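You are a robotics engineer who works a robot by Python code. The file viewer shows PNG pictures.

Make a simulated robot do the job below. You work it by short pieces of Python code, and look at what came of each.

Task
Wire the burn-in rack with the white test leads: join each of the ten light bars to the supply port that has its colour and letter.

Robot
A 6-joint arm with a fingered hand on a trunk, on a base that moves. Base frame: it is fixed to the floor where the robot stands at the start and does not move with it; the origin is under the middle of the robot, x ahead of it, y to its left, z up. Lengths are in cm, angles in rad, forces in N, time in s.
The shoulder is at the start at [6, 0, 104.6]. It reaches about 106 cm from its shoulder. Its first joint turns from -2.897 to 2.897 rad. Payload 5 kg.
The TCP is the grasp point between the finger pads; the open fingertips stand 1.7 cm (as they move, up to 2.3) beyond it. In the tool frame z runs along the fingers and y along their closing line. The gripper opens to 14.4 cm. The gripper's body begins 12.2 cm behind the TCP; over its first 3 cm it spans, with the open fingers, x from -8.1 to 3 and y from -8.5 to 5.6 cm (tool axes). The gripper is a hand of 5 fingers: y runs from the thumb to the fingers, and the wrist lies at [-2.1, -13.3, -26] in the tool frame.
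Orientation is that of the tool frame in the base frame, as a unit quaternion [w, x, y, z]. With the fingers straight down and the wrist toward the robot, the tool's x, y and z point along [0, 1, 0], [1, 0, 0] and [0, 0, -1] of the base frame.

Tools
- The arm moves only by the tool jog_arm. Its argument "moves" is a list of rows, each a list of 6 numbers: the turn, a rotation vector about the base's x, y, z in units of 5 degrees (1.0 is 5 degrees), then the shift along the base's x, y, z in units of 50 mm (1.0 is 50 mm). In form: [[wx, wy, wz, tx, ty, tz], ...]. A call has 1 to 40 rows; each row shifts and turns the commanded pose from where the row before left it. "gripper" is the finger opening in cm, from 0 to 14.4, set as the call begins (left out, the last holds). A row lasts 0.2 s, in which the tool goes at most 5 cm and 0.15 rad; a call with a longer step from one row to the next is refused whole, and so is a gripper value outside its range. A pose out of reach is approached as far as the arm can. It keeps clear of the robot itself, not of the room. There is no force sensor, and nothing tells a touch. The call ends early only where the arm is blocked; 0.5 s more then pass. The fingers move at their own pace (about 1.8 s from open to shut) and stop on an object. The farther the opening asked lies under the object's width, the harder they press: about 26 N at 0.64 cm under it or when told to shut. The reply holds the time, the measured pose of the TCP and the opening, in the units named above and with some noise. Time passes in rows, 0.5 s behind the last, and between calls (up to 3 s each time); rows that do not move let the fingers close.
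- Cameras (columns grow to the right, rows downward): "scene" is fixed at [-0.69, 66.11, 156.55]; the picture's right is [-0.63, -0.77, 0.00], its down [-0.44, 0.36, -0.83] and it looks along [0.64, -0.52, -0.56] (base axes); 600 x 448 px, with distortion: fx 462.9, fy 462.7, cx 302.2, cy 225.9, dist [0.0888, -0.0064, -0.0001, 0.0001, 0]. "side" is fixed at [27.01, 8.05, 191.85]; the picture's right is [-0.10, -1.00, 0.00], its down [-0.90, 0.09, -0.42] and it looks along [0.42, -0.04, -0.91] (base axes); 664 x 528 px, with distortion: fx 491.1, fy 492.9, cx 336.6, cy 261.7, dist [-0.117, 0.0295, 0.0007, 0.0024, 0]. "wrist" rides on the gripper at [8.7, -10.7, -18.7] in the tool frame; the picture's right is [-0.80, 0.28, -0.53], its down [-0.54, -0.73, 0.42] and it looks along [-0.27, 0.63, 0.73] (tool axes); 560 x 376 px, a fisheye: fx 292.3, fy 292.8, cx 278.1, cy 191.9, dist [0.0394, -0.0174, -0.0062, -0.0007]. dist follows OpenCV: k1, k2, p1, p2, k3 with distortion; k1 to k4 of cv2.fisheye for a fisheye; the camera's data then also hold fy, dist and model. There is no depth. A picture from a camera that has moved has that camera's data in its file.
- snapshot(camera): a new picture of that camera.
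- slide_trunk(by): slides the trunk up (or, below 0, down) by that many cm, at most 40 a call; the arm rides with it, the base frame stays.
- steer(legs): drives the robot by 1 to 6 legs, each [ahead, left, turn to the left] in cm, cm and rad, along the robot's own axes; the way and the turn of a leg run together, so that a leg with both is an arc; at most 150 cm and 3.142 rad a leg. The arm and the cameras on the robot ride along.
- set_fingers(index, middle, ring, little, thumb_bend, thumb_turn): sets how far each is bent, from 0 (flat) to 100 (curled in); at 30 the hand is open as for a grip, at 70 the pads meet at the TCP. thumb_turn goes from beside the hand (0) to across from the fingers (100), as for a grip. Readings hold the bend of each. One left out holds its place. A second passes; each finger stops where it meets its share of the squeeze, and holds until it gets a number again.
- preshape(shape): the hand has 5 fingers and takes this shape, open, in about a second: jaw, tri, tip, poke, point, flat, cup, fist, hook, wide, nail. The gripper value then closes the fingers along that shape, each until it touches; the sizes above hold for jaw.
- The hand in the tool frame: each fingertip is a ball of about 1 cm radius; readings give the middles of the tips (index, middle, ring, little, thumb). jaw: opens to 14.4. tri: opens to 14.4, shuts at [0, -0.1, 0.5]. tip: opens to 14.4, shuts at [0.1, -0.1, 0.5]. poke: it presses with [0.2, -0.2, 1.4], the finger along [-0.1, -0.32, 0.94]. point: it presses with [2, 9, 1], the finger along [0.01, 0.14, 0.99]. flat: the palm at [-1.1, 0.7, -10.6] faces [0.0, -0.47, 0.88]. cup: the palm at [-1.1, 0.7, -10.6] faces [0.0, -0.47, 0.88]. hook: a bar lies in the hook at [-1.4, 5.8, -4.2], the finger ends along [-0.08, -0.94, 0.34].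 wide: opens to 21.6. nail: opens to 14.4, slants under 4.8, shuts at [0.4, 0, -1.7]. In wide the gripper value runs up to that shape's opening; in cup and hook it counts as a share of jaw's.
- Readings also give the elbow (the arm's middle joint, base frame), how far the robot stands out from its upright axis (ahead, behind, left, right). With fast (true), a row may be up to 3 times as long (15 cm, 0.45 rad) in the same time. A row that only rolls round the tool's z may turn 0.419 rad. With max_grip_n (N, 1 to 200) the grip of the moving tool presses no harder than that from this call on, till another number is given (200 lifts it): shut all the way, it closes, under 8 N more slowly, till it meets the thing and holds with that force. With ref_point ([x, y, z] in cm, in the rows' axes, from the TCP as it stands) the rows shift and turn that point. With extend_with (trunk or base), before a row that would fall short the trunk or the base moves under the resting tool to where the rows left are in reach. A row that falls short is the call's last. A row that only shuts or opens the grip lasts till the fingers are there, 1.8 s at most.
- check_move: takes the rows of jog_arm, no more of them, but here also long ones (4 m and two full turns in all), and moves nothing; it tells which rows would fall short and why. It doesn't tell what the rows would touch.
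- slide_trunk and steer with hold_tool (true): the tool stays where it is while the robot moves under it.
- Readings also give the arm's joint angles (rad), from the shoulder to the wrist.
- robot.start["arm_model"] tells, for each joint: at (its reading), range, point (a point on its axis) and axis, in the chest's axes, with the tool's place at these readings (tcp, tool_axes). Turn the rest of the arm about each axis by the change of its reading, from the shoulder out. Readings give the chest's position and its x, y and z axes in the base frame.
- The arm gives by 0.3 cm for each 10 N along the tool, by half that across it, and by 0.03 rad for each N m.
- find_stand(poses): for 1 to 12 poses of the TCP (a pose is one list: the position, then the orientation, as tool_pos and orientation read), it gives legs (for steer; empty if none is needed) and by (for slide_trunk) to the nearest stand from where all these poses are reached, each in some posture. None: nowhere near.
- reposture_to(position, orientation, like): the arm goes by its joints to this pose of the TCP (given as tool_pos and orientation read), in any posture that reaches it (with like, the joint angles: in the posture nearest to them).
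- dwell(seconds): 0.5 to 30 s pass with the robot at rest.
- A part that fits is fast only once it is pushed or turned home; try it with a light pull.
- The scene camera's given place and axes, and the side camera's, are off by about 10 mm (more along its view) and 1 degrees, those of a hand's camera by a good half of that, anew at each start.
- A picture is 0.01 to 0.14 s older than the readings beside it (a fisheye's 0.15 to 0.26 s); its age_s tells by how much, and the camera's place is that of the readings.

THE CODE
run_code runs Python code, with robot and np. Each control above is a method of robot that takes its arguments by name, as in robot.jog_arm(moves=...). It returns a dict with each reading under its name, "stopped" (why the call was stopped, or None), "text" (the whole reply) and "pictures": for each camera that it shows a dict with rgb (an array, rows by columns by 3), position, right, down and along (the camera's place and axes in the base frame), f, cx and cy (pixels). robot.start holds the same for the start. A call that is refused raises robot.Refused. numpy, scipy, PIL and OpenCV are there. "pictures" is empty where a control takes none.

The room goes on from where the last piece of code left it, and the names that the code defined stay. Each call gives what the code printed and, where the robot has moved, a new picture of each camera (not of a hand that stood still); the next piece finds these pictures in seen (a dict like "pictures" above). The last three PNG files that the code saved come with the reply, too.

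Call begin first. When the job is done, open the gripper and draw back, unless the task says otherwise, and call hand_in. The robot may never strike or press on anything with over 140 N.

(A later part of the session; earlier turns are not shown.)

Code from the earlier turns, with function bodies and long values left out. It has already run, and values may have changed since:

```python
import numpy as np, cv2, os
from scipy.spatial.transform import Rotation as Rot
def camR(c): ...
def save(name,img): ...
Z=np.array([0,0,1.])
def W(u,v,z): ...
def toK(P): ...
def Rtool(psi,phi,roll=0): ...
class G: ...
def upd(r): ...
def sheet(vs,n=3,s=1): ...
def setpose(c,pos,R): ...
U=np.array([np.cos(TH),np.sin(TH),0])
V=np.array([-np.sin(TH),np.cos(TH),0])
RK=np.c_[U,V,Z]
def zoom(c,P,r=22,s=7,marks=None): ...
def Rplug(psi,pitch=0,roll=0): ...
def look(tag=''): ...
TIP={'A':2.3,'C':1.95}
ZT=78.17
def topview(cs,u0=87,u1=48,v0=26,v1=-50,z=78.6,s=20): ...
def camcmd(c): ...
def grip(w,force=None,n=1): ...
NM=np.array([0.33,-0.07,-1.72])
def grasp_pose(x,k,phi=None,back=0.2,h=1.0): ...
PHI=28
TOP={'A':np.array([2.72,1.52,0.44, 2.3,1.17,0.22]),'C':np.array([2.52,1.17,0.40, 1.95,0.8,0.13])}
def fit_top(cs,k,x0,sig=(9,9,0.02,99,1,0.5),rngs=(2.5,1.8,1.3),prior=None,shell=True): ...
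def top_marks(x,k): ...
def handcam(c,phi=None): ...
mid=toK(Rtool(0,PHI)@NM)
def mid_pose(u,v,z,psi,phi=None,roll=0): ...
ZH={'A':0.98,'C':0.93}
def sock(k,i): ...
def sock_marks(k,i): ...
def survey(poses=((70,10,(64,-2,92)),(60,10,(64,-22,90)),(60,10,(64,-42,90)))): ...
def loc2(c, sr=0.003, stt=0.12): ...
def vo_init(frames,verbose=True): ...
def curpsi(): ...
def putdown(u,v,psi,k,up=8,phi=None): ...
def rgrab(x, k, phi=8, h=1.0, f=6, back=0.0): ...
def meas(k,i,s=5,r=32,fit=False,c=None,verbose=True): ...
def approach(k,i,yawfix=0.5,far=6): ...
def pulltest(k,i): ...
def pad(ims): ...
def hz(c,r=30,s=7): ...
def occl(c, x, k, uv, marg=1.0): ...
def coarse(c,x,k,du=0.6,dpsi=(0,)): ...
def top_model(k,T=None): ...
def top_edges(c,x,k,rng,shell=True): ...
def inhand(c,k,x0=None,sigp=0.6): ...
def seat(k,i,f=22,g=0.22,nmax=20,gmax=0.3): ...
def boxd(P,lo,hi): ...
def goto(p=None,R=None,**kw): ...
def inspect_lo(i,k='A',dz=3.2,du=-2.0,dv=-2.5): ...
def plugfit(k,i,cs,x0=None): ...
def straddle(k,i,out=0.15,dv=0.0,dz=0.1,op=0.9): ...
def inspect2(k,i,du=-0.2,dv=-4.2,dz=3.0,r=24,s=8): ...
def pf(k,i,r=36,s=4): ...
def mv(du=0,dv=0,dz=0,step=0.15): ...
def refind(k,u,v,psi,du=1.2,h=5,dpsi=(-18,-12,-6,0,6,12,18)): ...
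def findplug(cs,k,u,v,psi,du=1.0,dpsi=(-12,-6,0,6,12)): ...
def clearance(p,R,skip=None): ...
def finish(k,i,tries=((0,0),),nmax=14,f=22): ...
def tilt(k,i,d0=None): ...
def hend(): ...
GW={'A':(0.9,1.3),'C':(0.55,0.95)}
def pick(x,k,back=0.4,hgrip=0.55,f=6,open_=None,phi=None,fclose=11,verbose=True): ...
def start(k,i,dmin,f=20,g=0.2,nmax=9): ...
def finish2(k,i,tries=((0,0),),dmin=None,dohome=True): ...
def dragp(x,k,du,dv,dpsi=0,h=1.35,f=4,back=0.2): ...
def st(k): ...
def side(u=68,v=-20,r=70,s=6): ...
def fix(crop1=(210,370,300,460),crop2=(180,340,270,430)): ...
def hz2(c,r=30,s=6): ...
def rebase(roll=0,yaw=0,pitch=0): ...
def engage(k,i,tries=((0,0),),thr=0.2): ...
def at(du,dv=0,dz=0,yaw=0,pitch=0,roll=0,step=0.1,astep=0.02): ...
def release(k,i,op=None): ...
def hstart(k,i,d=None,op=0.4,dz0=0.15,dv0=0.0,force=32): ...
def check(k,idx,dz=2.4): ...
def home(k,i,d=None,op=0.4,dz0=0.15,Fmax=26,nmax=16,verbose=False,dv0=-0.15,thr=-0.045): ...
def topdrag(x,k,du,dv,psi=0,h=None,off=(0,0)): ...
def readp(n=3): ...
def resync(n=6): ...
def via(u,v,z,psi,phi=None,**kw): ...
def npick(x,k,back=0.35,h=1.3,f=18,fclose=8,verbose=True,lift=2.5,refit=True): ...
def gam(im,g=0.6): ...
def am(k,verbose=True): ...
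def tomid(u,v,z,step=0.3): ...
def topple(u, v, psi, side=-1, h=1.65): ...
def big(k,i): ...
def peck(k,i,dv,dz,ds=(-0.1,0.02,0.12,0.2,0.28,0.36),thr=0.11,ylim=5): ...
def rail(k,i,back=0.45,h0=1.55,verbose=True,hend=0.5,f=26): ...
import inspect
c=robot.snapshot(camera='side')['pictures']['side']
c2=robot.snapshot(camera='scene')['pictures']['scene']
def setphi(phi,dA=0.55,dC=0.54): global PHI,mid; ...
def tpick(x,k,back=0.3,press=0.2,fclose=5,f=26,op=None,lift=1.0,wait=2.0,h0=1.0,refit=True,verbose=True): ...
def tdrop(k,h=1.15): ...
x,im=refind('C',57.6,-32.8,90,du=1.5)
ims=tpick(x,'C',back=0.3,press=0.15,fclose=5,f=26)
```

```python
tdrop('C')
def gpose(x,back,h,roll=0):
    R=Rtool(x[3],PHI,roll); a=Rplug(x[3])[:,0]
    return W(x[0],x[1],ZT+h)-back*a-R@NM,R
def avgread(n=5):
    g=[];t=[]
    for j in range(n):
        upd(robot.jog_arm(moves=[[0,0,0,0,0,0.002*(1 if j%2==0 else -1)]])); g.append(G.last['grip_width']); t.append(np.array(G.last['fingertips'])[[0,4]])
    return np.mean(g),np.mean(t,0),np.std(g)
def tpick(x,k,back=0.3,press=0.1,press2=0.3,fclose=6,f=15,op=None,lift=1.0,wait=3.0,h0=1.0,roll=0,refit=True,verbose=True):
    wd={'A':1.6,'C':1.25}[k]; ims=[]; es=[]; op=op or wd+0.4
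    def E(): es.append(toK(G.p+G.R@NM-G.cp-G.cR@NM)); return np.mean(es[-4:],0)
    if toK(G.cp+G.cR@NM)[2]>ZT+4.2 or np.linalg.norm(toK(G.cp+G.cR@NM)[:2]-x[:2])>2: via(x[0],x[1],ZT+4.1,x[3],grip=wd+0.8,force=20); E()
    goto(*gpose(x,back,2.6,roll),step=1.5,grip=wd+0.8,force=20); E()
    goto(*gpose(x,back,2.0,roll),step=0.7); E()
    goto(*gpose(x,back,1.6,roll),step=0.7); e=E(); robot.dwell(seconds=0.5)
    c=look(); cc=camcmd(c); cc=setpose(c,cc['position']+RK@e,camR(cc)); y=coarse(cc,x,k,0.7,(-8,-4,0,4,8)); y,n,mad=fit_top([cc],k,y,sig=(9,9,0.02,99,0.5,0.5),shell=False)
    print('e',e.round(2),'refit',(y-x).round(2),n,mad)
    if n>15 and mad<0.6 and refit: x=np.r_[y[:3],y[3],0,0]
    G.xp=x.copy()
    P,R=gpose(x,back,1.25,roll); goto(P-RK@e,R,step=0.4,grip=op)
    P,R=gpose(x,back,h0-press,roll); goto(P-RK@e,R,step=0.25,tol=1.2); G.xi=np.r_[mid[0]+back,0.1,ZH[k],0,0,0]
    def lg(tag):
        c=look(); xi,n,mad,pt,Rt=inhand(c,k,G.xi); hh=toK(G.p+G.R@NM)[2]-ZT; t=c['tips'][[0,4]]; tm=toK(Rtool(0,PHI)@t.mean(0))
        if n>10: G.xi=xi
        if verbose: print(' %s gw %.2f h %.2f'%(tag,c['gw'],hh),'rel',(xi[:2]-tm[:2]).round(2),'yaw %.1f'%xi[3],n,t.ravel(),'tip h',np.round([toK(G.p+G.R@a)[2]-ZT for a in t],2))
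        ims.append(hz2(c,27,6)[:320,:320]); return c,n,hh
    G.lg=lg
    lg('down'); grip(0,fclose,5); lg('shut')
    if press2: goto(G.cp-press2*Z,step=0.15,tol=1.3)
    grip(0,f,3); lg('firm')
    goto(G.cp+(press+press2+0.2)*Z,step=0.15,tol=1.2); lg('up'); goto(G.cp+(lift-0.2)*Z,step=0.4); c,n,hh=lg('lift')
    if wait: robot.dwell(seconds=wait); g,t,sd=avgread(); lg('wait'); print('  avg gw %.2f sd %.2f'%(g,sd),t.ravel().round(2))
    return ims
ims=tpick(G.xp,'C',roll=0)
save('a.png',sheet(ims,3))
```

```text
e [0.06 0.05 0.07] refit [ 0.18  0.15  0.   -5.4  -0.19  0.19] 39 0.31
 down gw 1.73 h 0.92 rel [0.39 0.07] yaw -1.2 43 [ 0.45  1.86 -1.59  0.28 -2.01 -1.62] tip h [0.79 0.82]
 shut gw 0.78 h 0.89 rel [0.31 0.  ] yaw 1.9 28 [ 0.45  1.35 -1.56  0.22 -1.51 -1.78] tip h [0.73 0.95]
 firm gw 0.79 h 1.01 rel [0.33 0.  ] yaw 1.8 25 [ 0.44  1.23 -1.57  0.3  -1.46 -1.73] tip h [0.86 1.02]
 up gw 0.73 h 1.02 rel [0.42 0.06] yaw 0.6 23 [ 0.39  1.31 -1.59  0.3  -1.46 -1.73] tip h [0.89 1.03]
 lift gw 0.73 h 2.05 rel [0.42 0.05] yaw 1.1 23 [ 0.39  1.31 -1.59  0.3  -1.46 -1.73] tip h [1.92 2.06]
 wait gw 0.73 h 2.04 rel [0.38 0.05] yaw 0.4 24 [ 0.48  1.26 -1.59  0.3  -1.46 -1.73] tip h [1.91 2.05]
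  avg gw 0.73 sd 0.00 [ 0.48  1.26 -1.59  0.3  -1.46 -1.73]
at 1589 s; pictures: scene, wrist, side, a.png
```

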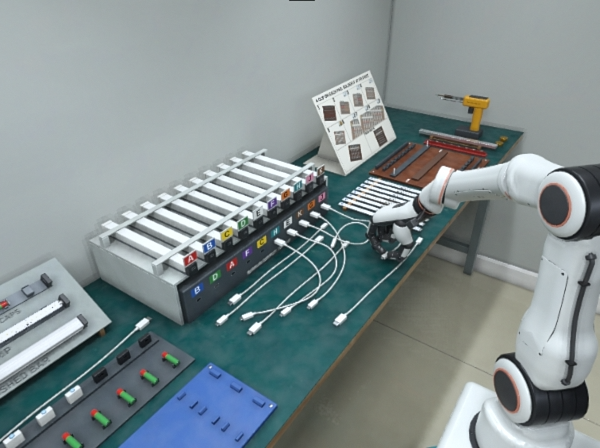

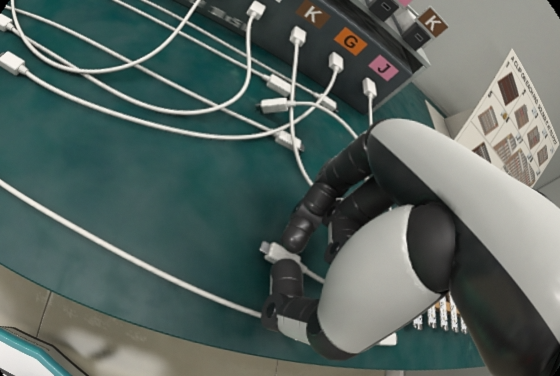

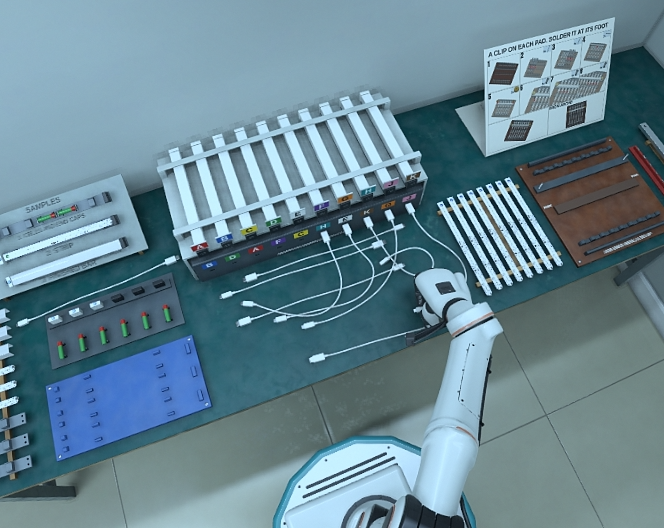

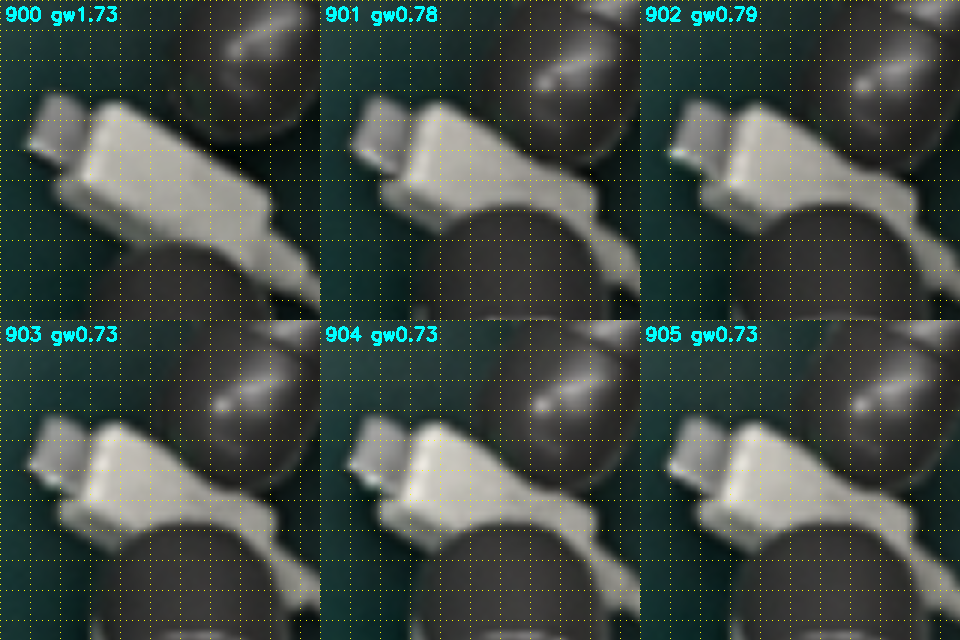

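```python
allims=[]
for phi,roll in ((15,-3),(28,-2)):
    tdrop('C'); setphi(phi); print('=== phi',phi,'roll',roll)
    ims=tpick(G.xp,'C',roll=roll,back=0.3); allims+= [ims[2],ims[3],ims[5]]
save('a.png',sheet(allims,3))
```

```text
=== phi 15 roll -3
e [0.07 0.09 0.11] refit [-0.08  0.06  0.   -0.33 -0.07  0.14] 35 0.21
 down gw 1.72 h 1.12 rel [0.26 0.07] yaw -0.4 39 [ 0.41  1.86 -1.65  0.31 -1.98 -1.81] tip h [1.18 1.1 ]
 shut gw 0.81 h 1.01 rel [ 0.23 -0.  ] yaw 0.8 26 [ 0.46  1.32 -1.65  0.28 -1.6  -1.85] tip h [1.05 1.04]
 firm gw 0.86 h 0.91 rel [ 0.15 -0.  ] yaw 0.7 26 [ 0.51  1.37 -1.56  0.44 -1.48 -1.9 ] tip h [0.88 1.04]
 up gw 0.68 h 1.12 rel [0.21 0.08] yaw 4.9 26 [ 0.51  1.37 -1.56  0.27 -1.52 -1.84] tip h [1.09 1.14]
 lift gw 0.74 h 1.98 rel [0.2 0.1] yaw 2.6 26 [ 0.51  1.37 -1.56  0.27 -1.52 -1.84] tip h [1.95 2.  ]
 wait gw 0.74 h 1.95 rel [0.2 0.1] yaw 2.7 26 [ 0.51  1.37 -1.56  0.27 -1.52 -1.84] tip h [1.92 1.97]
  avg gw 0.74 sd 0.00 [ 0.51  1.37 -1.56  0.27 -1.52 -1.84]
=== phi 28 roll -2
e [0.06 0.04 0.11] refit [-0.06 -0.1   0.    2.54 -0.01  0.07] 33 0.17
 down gw 1.67 h 1.14 rel [0.3  0.09] yaw -0.1 39 [ 0.47  1.91 -1.54  0.32 -1.89 -1.83] tip h [1.11 1.18]
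 shut gw 0.81 h 1.13 rel [0.29 0.01] yaw 2.1 28 [ 0.45  1.3  -1.6   0.37 -1.61 -1.8 ] tip h [1.12 1.18]
 firm gw 0.86 h 0.86 rel [ 0.32 -0.04] yaw 1.2 26 [ 0.45  1.3  -1.6   0.4  -1.64 -1.82] tip h [0.86 0.93]
 up gw 0.65 h 1.25 rel [0.33 0.1 ] yaw 2.7 30 [ 0.45  1.3  -1.6   0.24 -1.55 -1.75] tip h [1.25 1.19]
 lift gw 0.67 h 2.13 rel [0.27 0.11] yaw 2.0 28 [ 0.45  1.3  -1.6   0.42 -1.53 -1.77] tip h [2.13 2.17]
 wait gw 0.67 h 2.14 rel [0.27 0.1 ] yaw 1.8 27 [ 0.45  1.3  -1.6   0.42 -1.53 -1.77] tip h [2.14 2.18]
  avg gw 0.67 sd 0.00 [ 0.45  1.3  -1.6   0.42 -1.53 -1.77]
at 1624 s; pictures: scene, wrist, side, a.png
```

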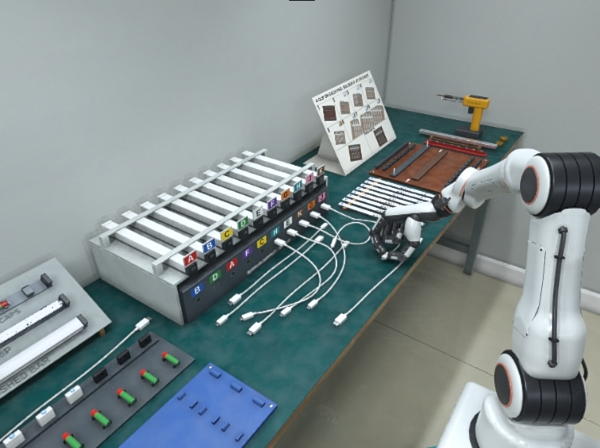

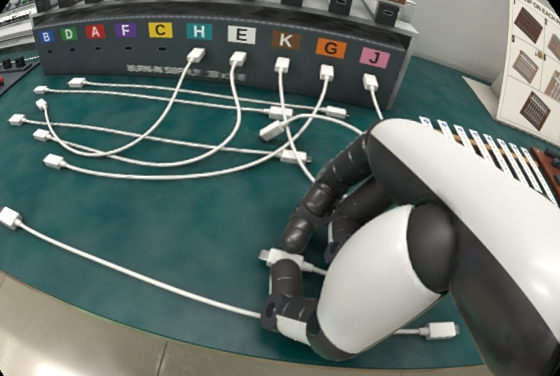

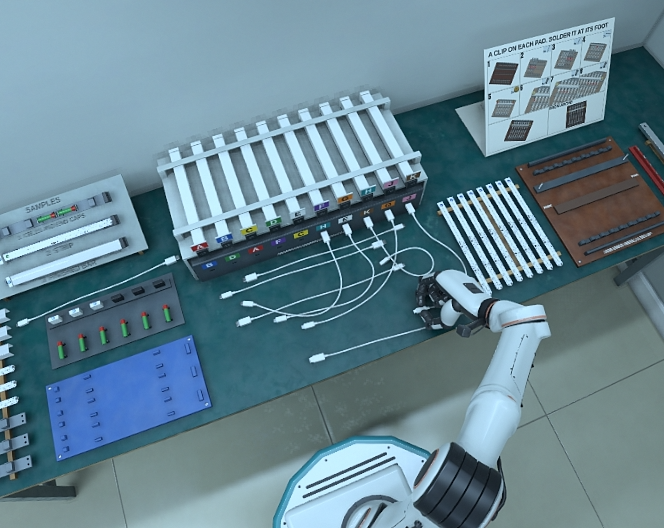

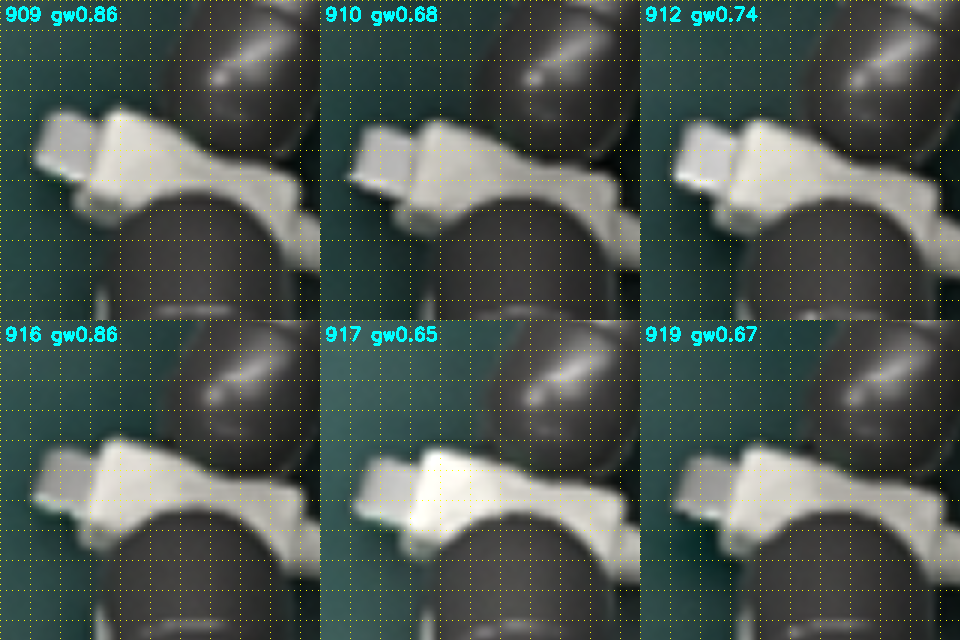

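```python
allims=[]
for phi,roll in ((28,4),(18,2)):
    tdrop('C'); setphi(phi); print('=== phi',phi,'roll',roll)
    ims=tpick(G.xp,'C',roll=roll,back=0.3,wait=1.0); allims+= [ims[2],ims[3],ims[5]]
save('a.png',sheet(allims,3))
```

```text
=== phi 28 roll 4
e [0.   0.09 0.05] refit [-0.16  0.13  0.    0.62 -0.01  0.09] 33 0.19
 down gw 1.65 h 1.05 rel [0.2  0.04] yaw -0.4 36 [ 0.42  1.79 -1.63  0.33 -1.91 -1.88] tip h [0.88 1.31]
 shut gw 0.82 h 1.03 rel [0.16 0.04] yaw 1.0 22 [ 0.52  1.36 -1.63  0.3  -1.52 -1.77] tip h [0.94 1.15]
 firm gw 0.78 h 0.96 rel [0.14 0.02] yaw 1.2 24 [ 0.5   1.32 -1.63  0.3  -1.52 -1.77] tip h [0.86 1.08]
 up gw 0.70 h 1.38 rel [0.14 0.05] yaw 2.2 26 [ 0.5   1.32 -1.63  0.4  -1.5  -1.81] tip h [1.29 1.6 ]
 lift gw 0.65 h 2.18 rel [0.26 0.09] yaw 2.7 25 [ 0.36  1.33 -1.64  0.25 -1.48 -1.82] tip h [2.03 2.33]
 wait gw 0.62 h 2.02 rel [0.26 0.09] yaw 2.8 27 [ 0.36  1.33 -1.64  0.25 -1.48 -1.82] tip h [1.87 2.17]
  avg gw 0.64 sd 0.01 [ 0.36  1.33 -1.64  0.25 -1.48 -1.82]
=== phi 18 roll 2
e [-0.07  0.09  0.13] refit [-0.14 -0.   -0.   -0.37 -0.05  0.11] 27 0.19
 down gw 1.72 h 1.05 rel [ 0.32 -0.08] yaw -0.2 47 [ 0.34  1.86 -1.67  0.35 -2.01 -1.81] tip h [0.94 1.21]
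 shut gw 0.87 h 1.01 rel [ 0.32 -0.04] yaw 1.9 28 [ 0.49  1.36 -1.59  0.27 -1.51 -1.71] tip h [0.89 1.03]
 firm gw 0.80 h 0.88 rel [0.37 0.01] yaw 1.1 28 [ 0.4   1.45 -1.64  0.26 -1.57 -1.85] tip h [0.78 1.03]
 up gw 0.68 h 1.33 rel [0.4  0.12] yaw 1.8 29 [ 0.4   1.45 -1.64  0.24 -1.4  -1.81] tip h [1.22 1.43]
 lift gw 0.67 h 2.04 rel [0.4  0.12] yaw 1.8 29 [ 0.4   1.45 -1.64  0.24 -1.4  -1.81] tip h [1.93 2.14]
 wait gw 0.70 h 1.94 rel [0.41 0.11] yaw 1.9 31 [ 0.4   1.45 -1.64  0.24 -1.4  -1.81] tip h [1.83 2.04]
  avg gw 0.69 sd 0.01 [ 0.4   1.45 -1.64  0.24 -1.4  -1.81]
at 1656 s; pictures: scene, wrist, side, a.png
```

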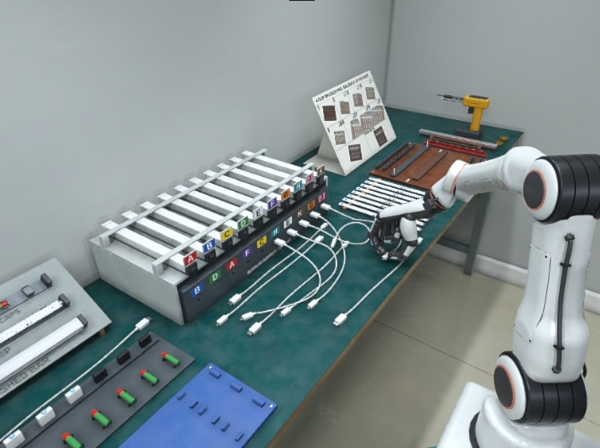

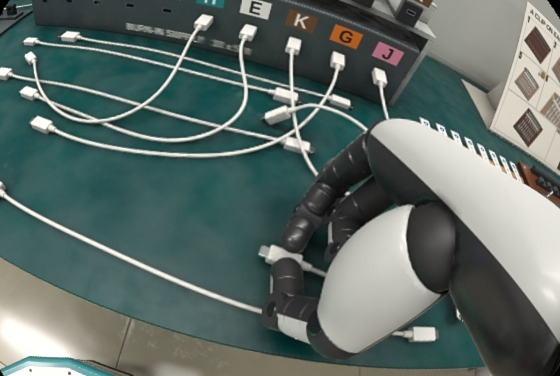

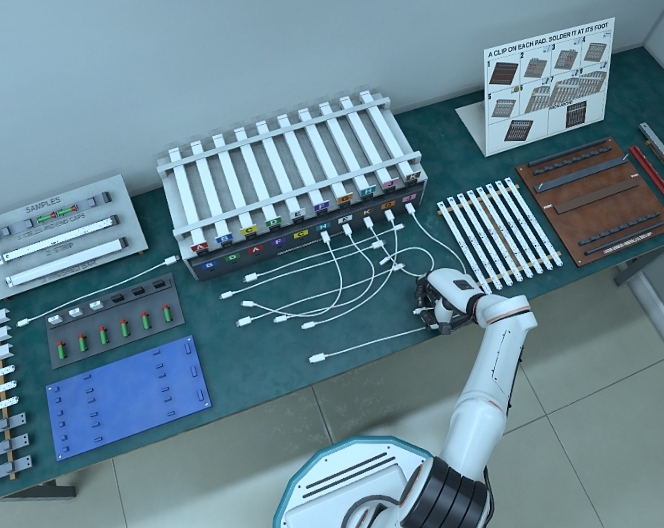

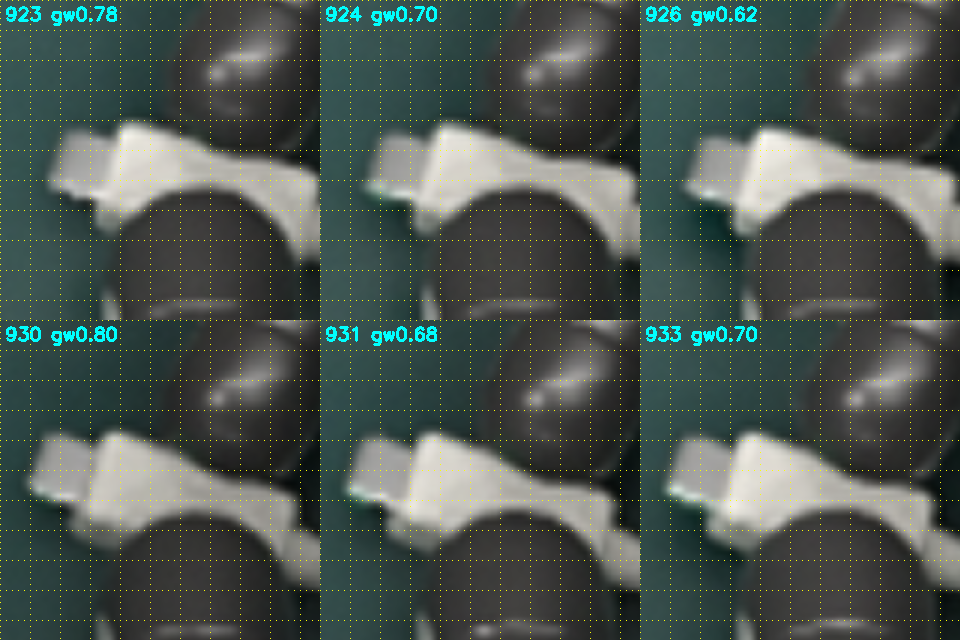

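```python
d0=set(G.done)
for phi in (0,10,18,28):
  for roll in (0,7):
    out=[]
    for nb in (8,):
        for i in (9,7):
            G.done=d0|{('C',nb)}; s=sock('C',i)
            out.append([ (round(a,2),b) for a,b in [clearance(*mid_pose(s[0]-du,s[1],s[2]+dz,0,phi,roll)) for du,dz in ((1.9,0.54),(3.3,0.15))]])
    print(phi,roll,out)
G.done=d0
```

```text
0 0 [[(np.float64(0.07), 'C8'), (np.float64(-0.21), 'C8')], [(np.float64(0.33), 'rack'), (np.float64(0.31), 'C8')]]
0 7 [[(np.float64(0.42), 'rack'), (np.float64(0.32), 'C8')], [(np.float64(0.3), 'C8'), (np.float64(0.3), 'C8')]]
10 0 [[(np.float64(0.05), 'C8'), (np.float64(-0.15), 'C8')], [(np.float64(0.37), 'C8'), (np.float64(0.31), 'C8')]]
10 7 [[(np.float64(0.62), 'C8'), (np.float64(0.35), 'C8')], [(np.float64(0.29), 'C8'), (np.float64(0.3), 'C8')]]
18 0 [[(np.float64(0.02), 'C8'), (np.float64(-0.1), 'C8')], [(np.float64(0.37), 'C8'), (np.float64(0.32), 'C8')]]
18 7 [[(np.float64(0.58), 'C8'), (np.float64(0.37), 'C8')], [(np.float64(0.29), 'C8'), (np.float64(0.31), 'C8')]]
28 0 [[(np.float64(-0.05), 'C8'), (np.float64(-0.04), 'C8')], [(np.float64(0.37), 'C8'), (np.float64(0.33), 'C8')]]
28 7 [[(np.float64(0.51), 'C8'), (np.float64(0.38), 'C8')], [(np.float64(0.29), 'C8'), (np.float64(0.32), 'C8')]]
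at 1656 s; pictures: none, as the robot has not moved
```

```python
ROLL=0
def Rtool(psi,phi,roll=None):
    roll=ROLL if roll is None else roll
    psi,phi=np.radians([psi,phi]); a=np.cos(psi)*U+np.sin(psi)*V
    x=a*np.cos(phi)+Z*np.sin(phi); z=a*np.sin(phi)-Z*np.cos(phi)
    return Rot.from_rotvec(a*np.radians(roll)).as_matrix()@np.c_[x,np.cross(z,x),z]
def mid_pose(u,v,z,psi,phi=None,roll=None):
    R=Rtool(psi,PHI if phi is None else phi,roll); return W(u,v,z)-R@NM,R
def setphi(phi,roll=0,dA=0.55,dC=0.54):
    global PHI, mid, ROLL
    old=mid.copy(); PHI=phi; ROLL=roll; mid=toK(Rtool(0,phi)@NM); ZH['A']=mid[2]-dA; ZH['C']=mid[2]-dC
    G.xi[:3]+=mid-old
def held(k,verbose=True):
    c=look(); xi,n,mad,pt,Rt=inhand(c,k,G.xi)
    if verbose: print('  held gw %.2f'%c['gw'],'rel',(xi[:2]-mid[:2]).round(2),'yaw %.1f'%xi[3],n)
    if c['gw']<GW[k][0]-0.15 or n<10: save('a.png',hz2(c)); raise RuntimeError('grip lost/weak')
    G.xi=xi; return c
setphi(18,4)
held('C')
via(59,-33,84,80,step=1.5,astep=0.08); held('C')
via(64,-33,89,45,step=1.5,astep=0.08); held('C')
via(71,-34.5,93,0,step=1.5,astep=0.08); robot.dwell(seconds=0.5); c=held('C')
save('a.png',hz2(c))
```

```text
held gw 0.70 rel [0.41 0.06] yaw 1.7 29
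  held gw 0.70 rel [0.41 0.06] yaw 1.4 30
  held gw 0.70 rel [0.39 0.06] yaw 3.2 22
  held gw 0.71 rel [0.4  0.19] yaw 3.8 18
at 1662 s; pictures: scene, wrist, side, a.png
```

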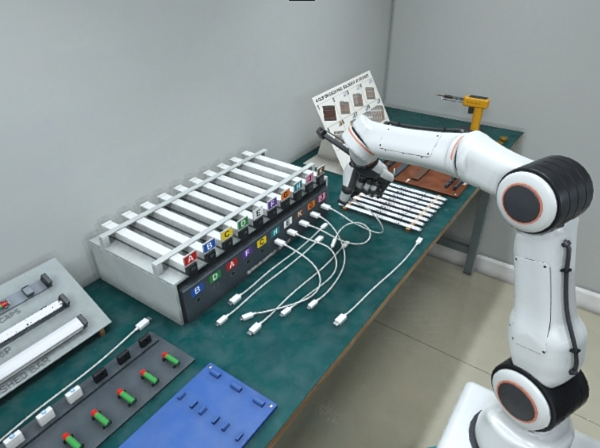

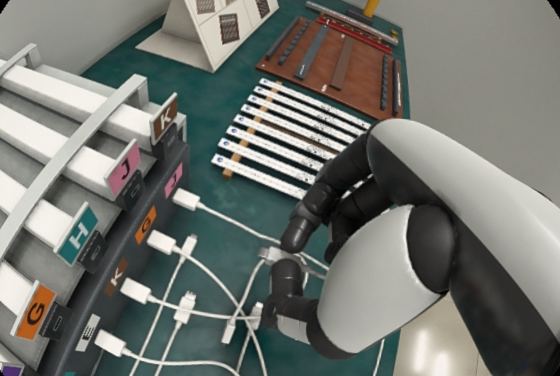

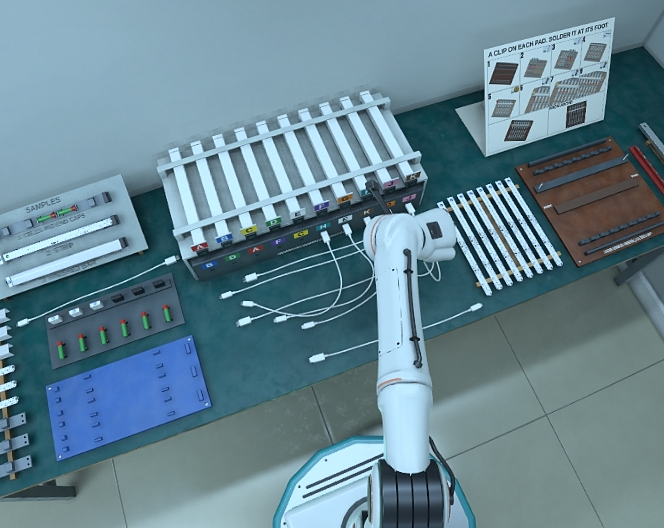

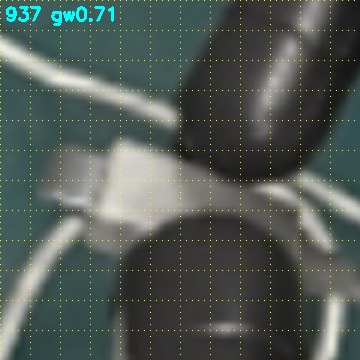

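```python
src=inspect.getsource(vo_init).replace("G.p0@U-1.1","G.p0@U-G.lab"); exec(src); G.lab=1.1
def approach(k,i,yawfix=0.5,far=6.5,d0=None):
    d0=d0 or (2.6 if PHI>25 else 4.7); G.lab=1.1 if PHI>25 else 2.9
    x,n,mad,pt,Rt=inhand(look(),k,G.xi); tipt=pt+Rt[:,0]*TIP[k]; R=Rtool(0,PHI)
    goto(W(*sock(k,i))-far*U-R@tipt,R,step=1.5,astep=0.08); goto(G.cp+(far-d0-0.9)*U,step=1); robot.dwell(seconds=0.5)
    x,n,mad,pt,Rt=inhand(look(),k,G.xi); G.xi=x; print('inhand',(x-np.r_[mid,0,0,0]).round(2),n,mad,'gw',G.last['grip_width'])
    if G.last['grip_width']<GW[k][0]-0.2: raise RuntimeError('lost')
    R=Rtool(-yawfix*np.clip(x[3],-5,5),PHI); tipt=pt+Rt[:,0]*TIP[k]; G.p0=W(*sock(k,i))-R@tipt; G.R0=R; G.piv=W(*sock(k,i)); fr=[]
    goto(G.p0-(d0+0.3)*U,R,step=0.5)
    for du in np.arange(d0,0.49,-0.3):
        goto(G.p0-du*U,R,step=0.3); fr.append(look())
    G.fr=fr; vo_init(fr,verbose=False); print('vo',len(G.vo['p']),'off',toK(G.vo['off']).round(2),np.degrees(toK(Rot.from_matrix(G.vo['dR']).as_rotvec())).round(2))
    im=meas(k,i,fit=True,c=fr[-1]); G.p0=G.cp-RK@(G.m['off']-G.m['give']*0.5)
    return im
G.xi[1]=mid[1]+0.06
im=approach('C',8)
c=loc2(G.fr[0])
save('a.png',sheet(big('C',8)+[gam(zoom(c,W(*sock('C',8))-2.3*U,52,4,sock_marks('C',8)))],3))
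```

```text
inhand [ 0.38  0.16 -0.54  6.51  0.01  0.  ] 17 0.34 gw 0.66
vo 88 off [-0.18 -0.07  0.02] [-0.07  0.12 -0.07]
 cmd [-0.5  0.   0. ] give [0.06 0.07 0.03] 88 | hand [0.18 0.1  6.18] 10 | tip [-0.59 -0.02  0.04]
at 1675 s; pictures: scene, wrist, side, a.png
```

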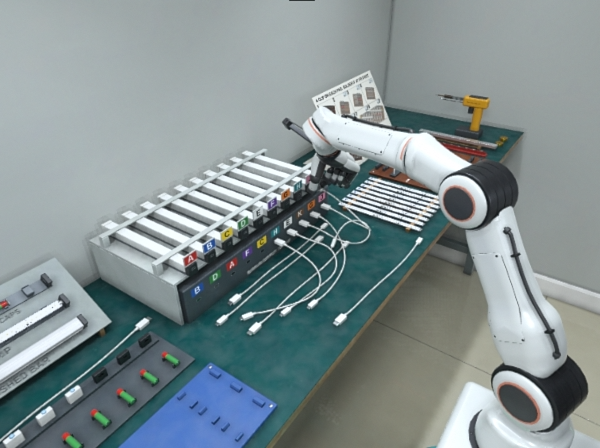

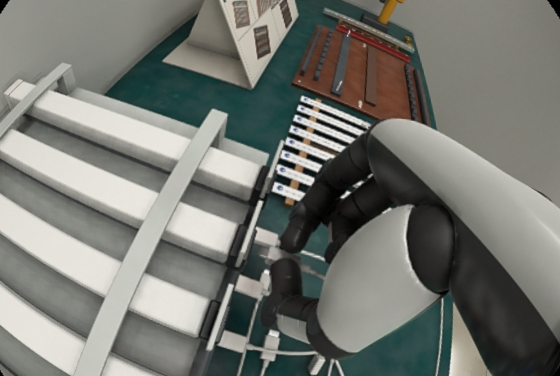

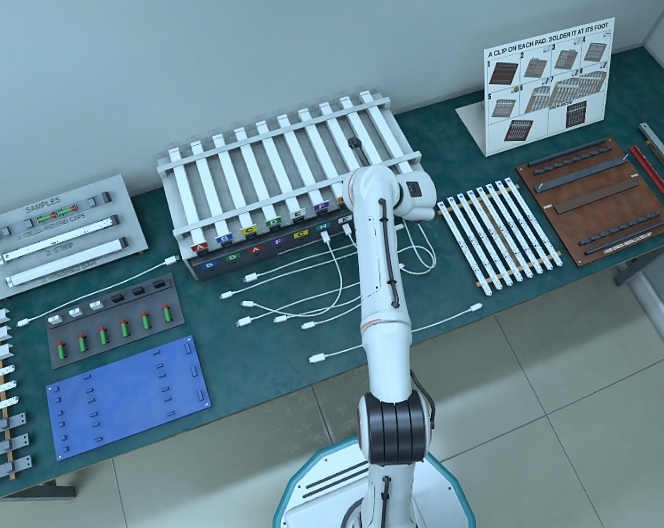

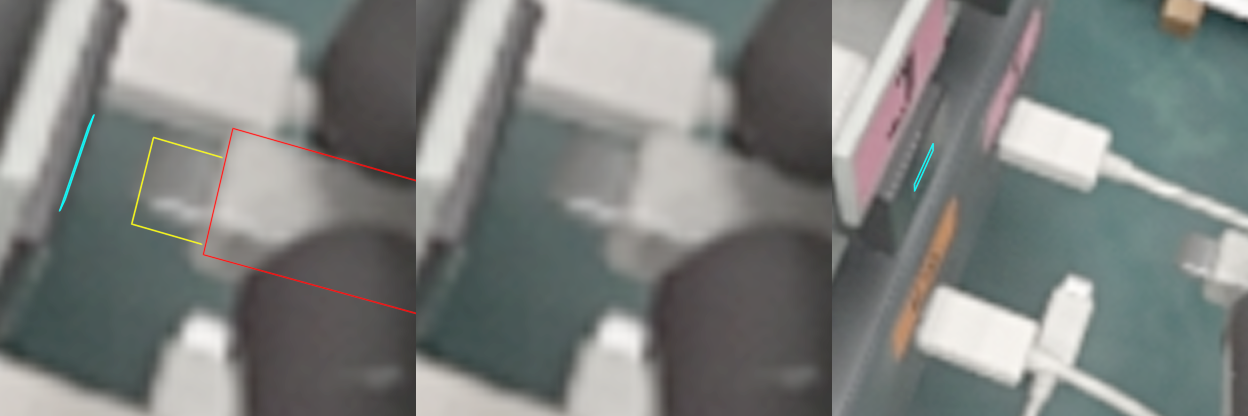

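```python
def medcam(fr,q=50):
    c=dict(fr[-1]); c['rgb']=np.percentile(np.array([f['rgb'] for f in fr]),q,axis=0).astype(np.uint8); return c
def box_marks(x,k):
    L,Wd,H,tx,sw,sh=TOP[k]; R=Rplug(*x[3:6]); p=W(*x[:3]); T={'A':0.87,'C':0.75}[k]
    b=np.array([(L/2,Wd/2,H),(L/2,Wd/2,H-T),(L/2,Wd/2,H-T),(-L/2,Wd/2,H-T)])
    return top_marks(x,k)+[(p+b@R.T,(0,255,0))]
def hz3(c,x=None,k='C',r=20,s=10):
    hc=handcam(c); return gam(zoom(hc,hc['TR']@NM+1.0*U,r,s,box_marks(x,k) if x is not None else []),0.8)
cm=medcam(G.fr,35); x,n,mad,pt,Rt=inhand(cm,'C'); print((x-np.r_[mid,0,0,0]).round(2),n,mad)
ims=[hz3(G.views[930]),hz3(G.views[933]),hz3(G.views[935]),hz3(G.views[936]),hz3(G.fr[0]),hz3(cm),hz3(cm,x),hz3(G.fr[7])]
save('a.png',sheet(ims,4))
```

```text
[ 0.43  0.21 -0.54  1.34  0.01  0.  ] 12 0.17
at 1675 s; pictures: a.png
```

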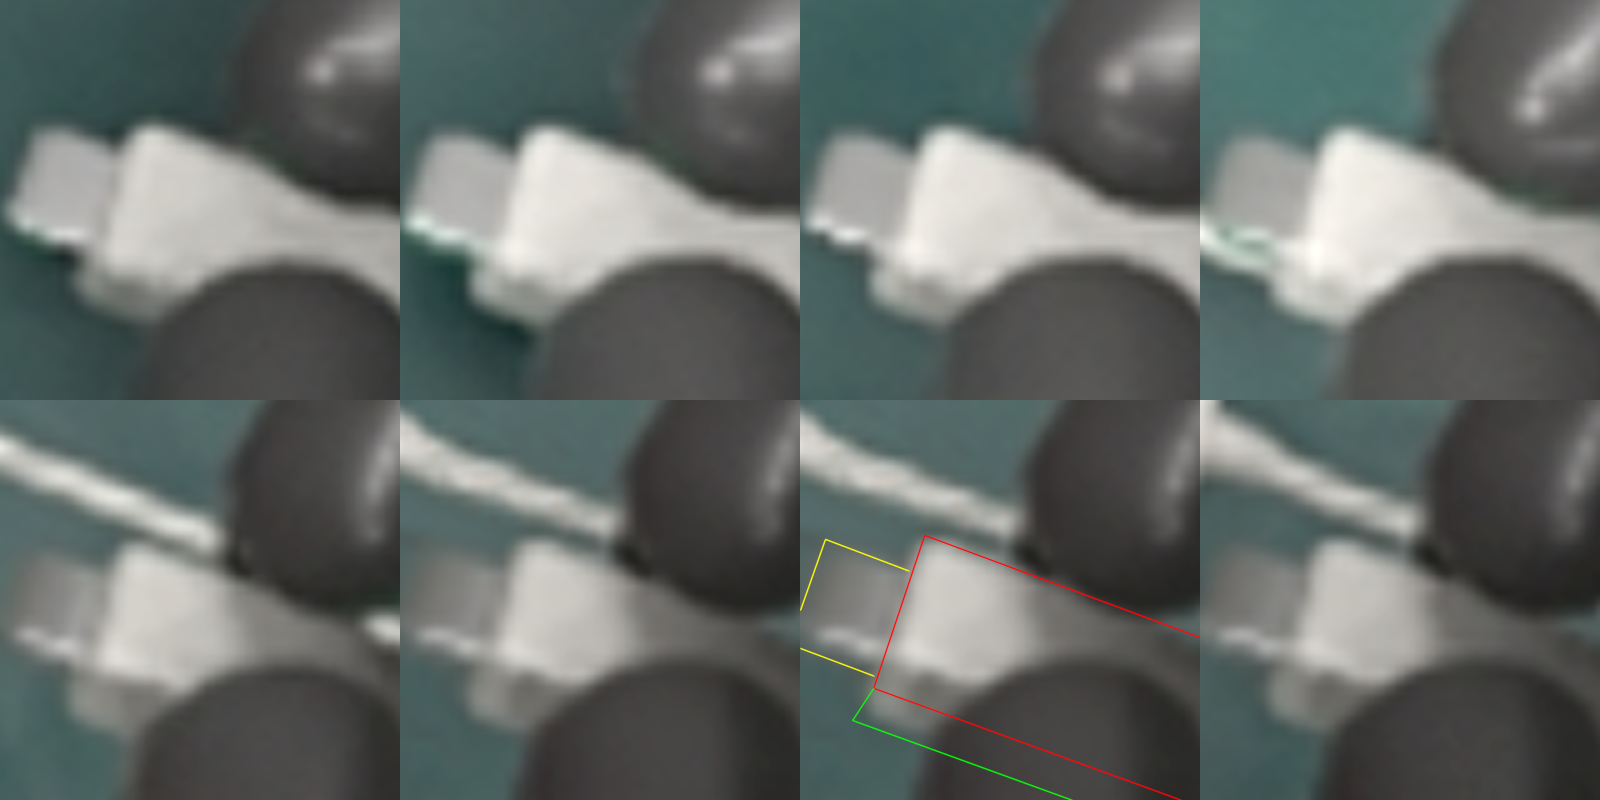

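```python
goto(G.cp-3*U,step=1,check=False,grip=0,force=11); goto(G.cp-5*U,step=1.5)
setphi(18,0)
via(70,-34.5,89,25,step=1.5,astep=0.08); via(63,-33.5,84,60,step=1.5,astep=0.08); via(60.5,-33,81,82,step=1.5,astep=0.08)
print(G.last['grip_width']); c=look(); im0=hz3(c)
tdrop('C',1.25); goto(G.cp+4*Z,step=2)
setphi(28,0)
cs=survey(); G.cs=cs
save('a.png',topview(cs)); save('b.png',im0)
```

```text
0.47
at 1696 s; pictures: scene, wrist, side, a.png, b.png
```

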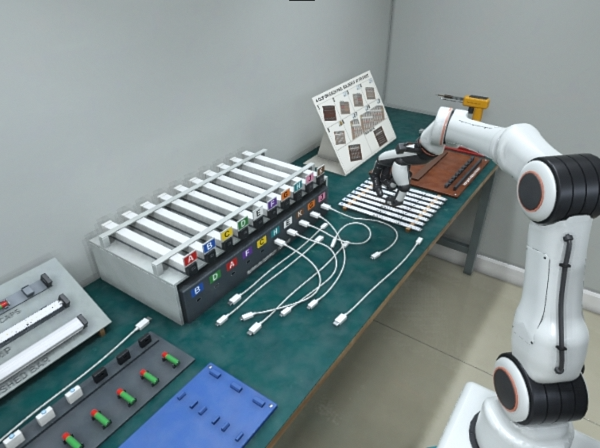

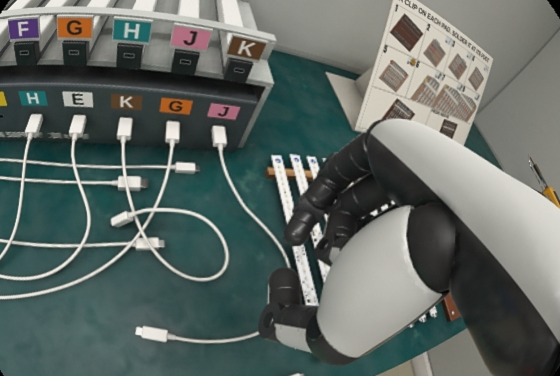

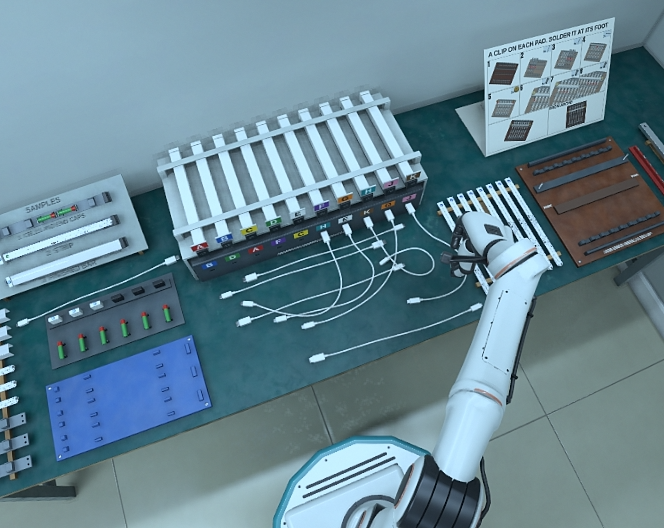

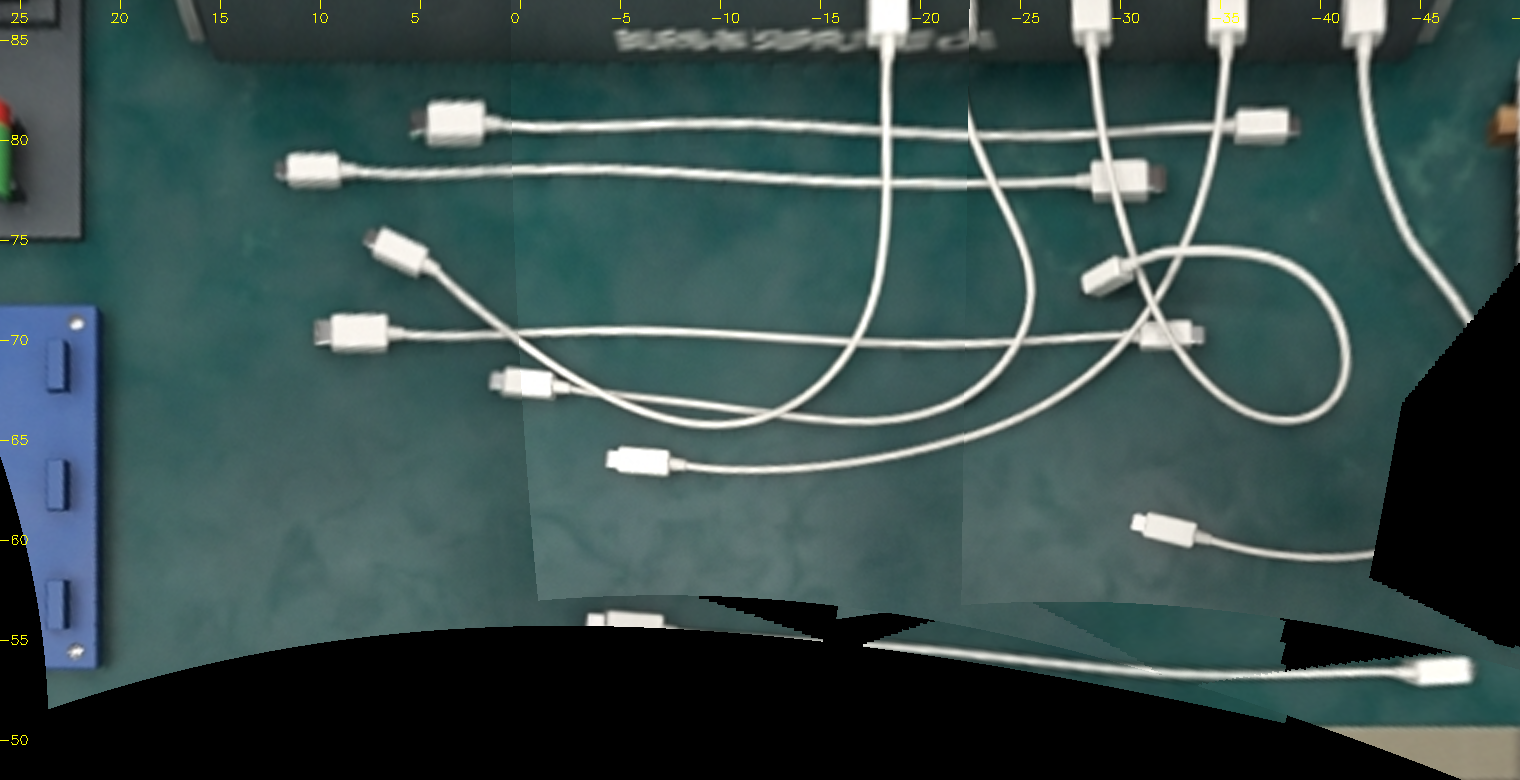

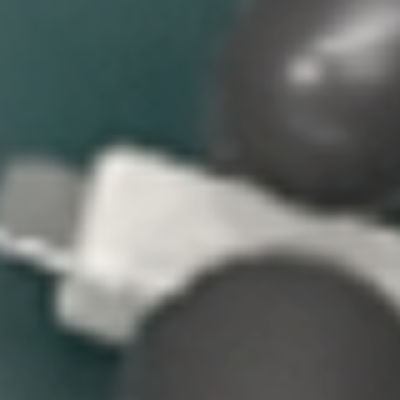

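```python
x,im=refind('A',55.6,-5.8,87,du=1.2)
y=dragp(x,'A',3.0,20.0,dpsi=-2)
goto(G.cp+3*Z,step=1.5)
xa,im2=refind('C',54.6,-26,88,du=2.0)
save('a.png',np.hstack([im,im2]))
```

```text
plug A [55.51 -5.8  78.67 85.48 -0.04 -0.01] 48 0.14
drag gw 0.94 1.0
plug C [ 54.55 -25.84  78.62  84.72   0.02   0.1 ] 45 0.12
at 1721 s; pictures: scene, wrist, side, a.png
```

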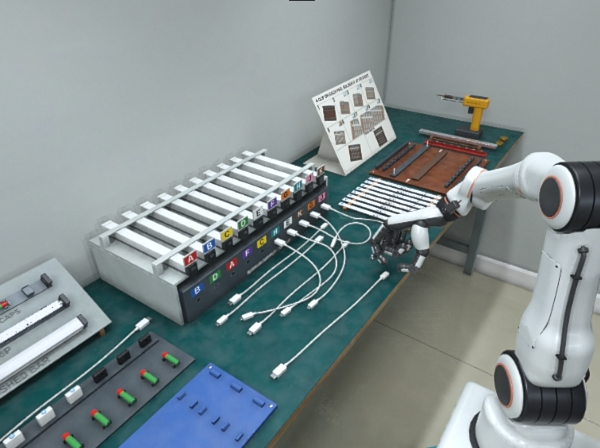

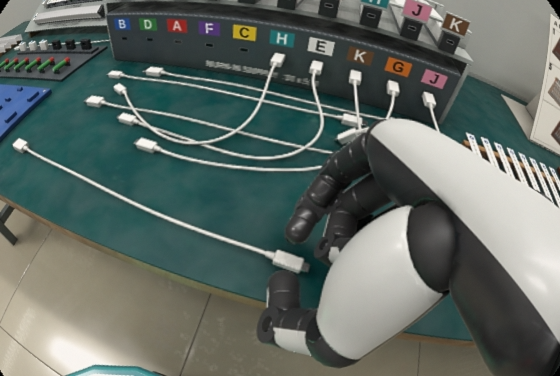

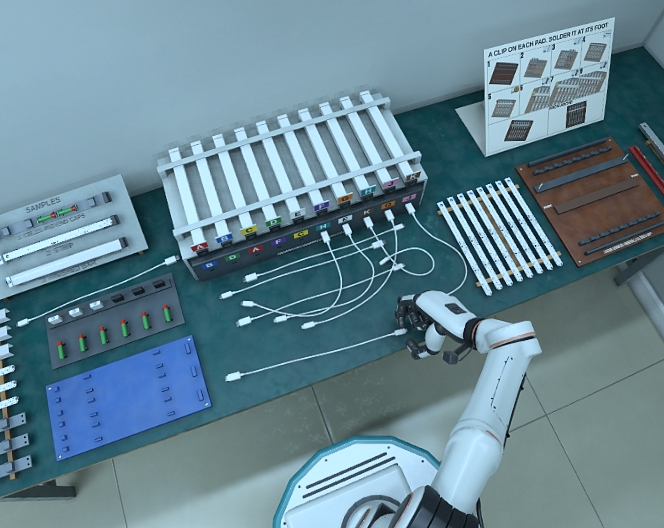

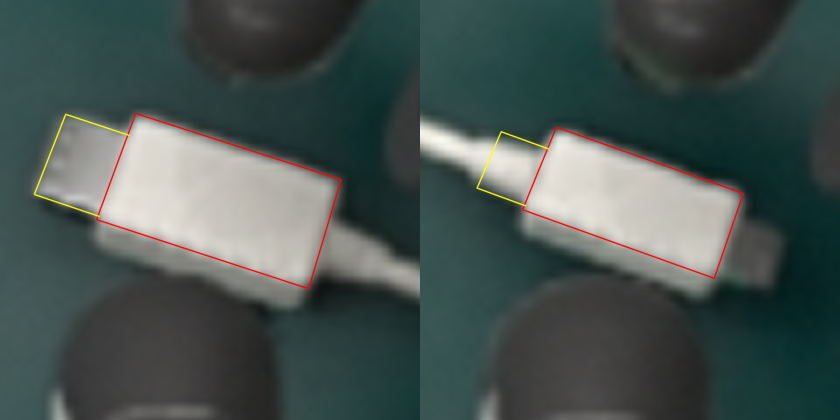

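```python
TH={'A':0.87,'C':0.75}
def qpick(x,k,back=0.35,press=0.1,f=11,lift=2.0,refit=True,verbose=False):
    wd={'A':1.6,'C':1.25}[k]; es=[]
    def E(): es.append(toK(G.p+G.R@NM-G.cp-G.cR@NM)); return np.mean(es[-4:],0)
    via(x[0],x[1],ZT+4.1,x[3],grip=wd+0.8,force=20); E()
    goto(*gpose(x,back,2.4),step=1.5); E(); goto(*gpose(x,back,1.7),step=0.7); e=E(); robot.dwell(seconds=0.5)
    c=look(); cc=camcmd(c); cc=setpose(c,cc['position']+RK@e,camR(cc)); y=coarse(cc,x,k,0.7,(-8,-4,0,4,8)); y,n,mad=fit_top([cc],k,y,sig=(9,9,0.02,99,0.5,0.5),shell=False)
    print('e',e.round(2),'refit',(y-x).round(2),n,mad)
    if n>15 and mad<0.6 and refit: x=np.r_[y[:3],y[3],0,0]
    G.xp=x.copy(); P,R=gpose(x,back,1.0-press); goto(P-RK@e,R,step=0.3,grip=wd+0.4,tol=1.2); G.xi=np.r_[mid[0]+back,mid[1],ZH[k],0,0,0]
    grip(0,6,5); grip(0,f,2); goto(G.cp+(press+0.3)*Z,step=0.2,tol=1.2); goto(G.cp+(lift-0.3)*Z,step=0.6); return held(k)
def anvil(xa,k='C',ka='C',back=0.4,sink=0.5,f=15,shift=0.0,loose=None):
    ims=[]; es=[]; top=TH[ka]; wd={'A':1.6,'C':1.27}[k]
    def E(): es.append(toK(G.p+G.R@NM-G.cp-G.cR@NM)); return np.mean(es[-4:],0)
    def lg(tag):
        c=look(); xi,n,mad,pt,Rt=inhand(c,k,G.xi); hh=toK(G.p+G.R@NM)[2]-ZT
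        if n>10: G.xi=xi
        print(' %s gw %.2f h %.2f'%(tag,c['gw'],hh),'rel',(xi[:2]-mid[:2]).round(2),'yaw %.1f'%xi[3],n); ims.append(hz3(c,r=25,s=8)); return c
    psi=xa[3]; a=np.array([np.cos(np.radians(psi)),np.sin(np.radians(psi))]); b=np.array([-a[1],a[0]])
    via(*(xa[:2]-4.6*a),ZT+top+2.2,psi,step=1.2,astep=0.08); E(); via(*(xa[:2]-4.0*a),ZT+top+1.8,psi,step=0.6); e=E(); robot.dwell(seconds=0.5)
    c=held(k); cc=camcmd(c); cc=setpose(c,cc['position']+RK@e,camR(cc)); y=coarse(cc,xa,ka,0.6,(-4,0,4)); y,n,mad=fit_top([cc],ka,y,sig=(9,9,0.02,99,0.5,0.5),shell=False)
    print('anvil refit',(y-xa).round(2),n,mad,'e',e.round(2)); ims.append(zoom(cc,W(*y[:3])-1.5*(a[0]*U+a[1]*V),40,5,top_marks(y,ka)[:1]))
    if not(n>15 and mad<0.6): save('a.png',ims[0]); raise RuntimeError('anvil not found')
    G.xa=y.copy(); psi=y[3]-0.5*G.xi[3]; rel=G.xi[:2]-mid[:2]; m=y[:2]-(rel[0]-shift)*a-e[:2]
    via(*m,ZT+top+1.65-e[2],psi,step=1.0); via(*m,ZT+top+1.0-e[2],psi,step=0.25); lg('touch')
    grip(loose or wd+0.1,20,3); G.xi[1]=mid[1]; c=lg('loose')
    rel=G.xi[:2]-mid[:2]; d=np.clip(rel[0]-back,-0.4,0.4)*a+np.clip(rel[1],-0.15,0.15)*b
    goto(G.cp-sink*Z+d[0]*U+d[1]*V,step=0.2); ZH[k]=mid[2]-({'A':0.55,'C':0.54}[k]-sink); G.xi[:3]=np.r_[mid[0]+back,mid[1],ZH[k]]; lg('low')
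    grip(0,6,4); grip(0,f,2); lg('shut'); goto(G.cp+0.5*Z,step=0.25); goto(G.cp+1.0*Z,step=0.5); goto(G.cp-1.5*(a[0]*U+a[1]*V)+0.5*Z,step=0.8); robot.dwell(seconds=0.5); lg('lift')
    return ims
setphi(28,0)
x,im=refind('C',60.5,-32.4,80,du=1.2)
qpick(x,'C')
ims=anvil(xa)
save('a.png',sheet(ims,3))
```

```text
plug C [ 60.52 -32.6   78.62  76.76  -0.     0.04] 48 0.15
e [-0.19 -0.04 -0.09] refit [-0.14  0.1  -0.    0.32  0.    0.2 ] 38 0.19
  held gw 0.66 rel [0.25 0.07] yaw 2.5 29
  held gw 0.73 rel [0.3  0.04] yaw 0.7 20
anvil refit [-0.15 -0.1  -0.01 -0.2  -0.07  0.64] 48 0.33 e [-0.1   0.09 -0.1 ]
 touch gw 0.80 h 1.89 rel [0.31 0.02] yaw 0.9 21
 loose gw 1.34 h 1.79 rel [ 0.33 -0.01] yaw 2.4 32
 low gw 1.38 h 1.33 rel [0.49 0.04] yaw 6.6 37
 shut gw 0.81 h 1.35 rel [ 0.45 -0.13] yaw 7.3 26
 lift gw 0.78 h 3.14 rel [ 0.46 -0.11] yaw 7.7 28
at 1745 s; pictures: scene, wrist, side, a.png
```

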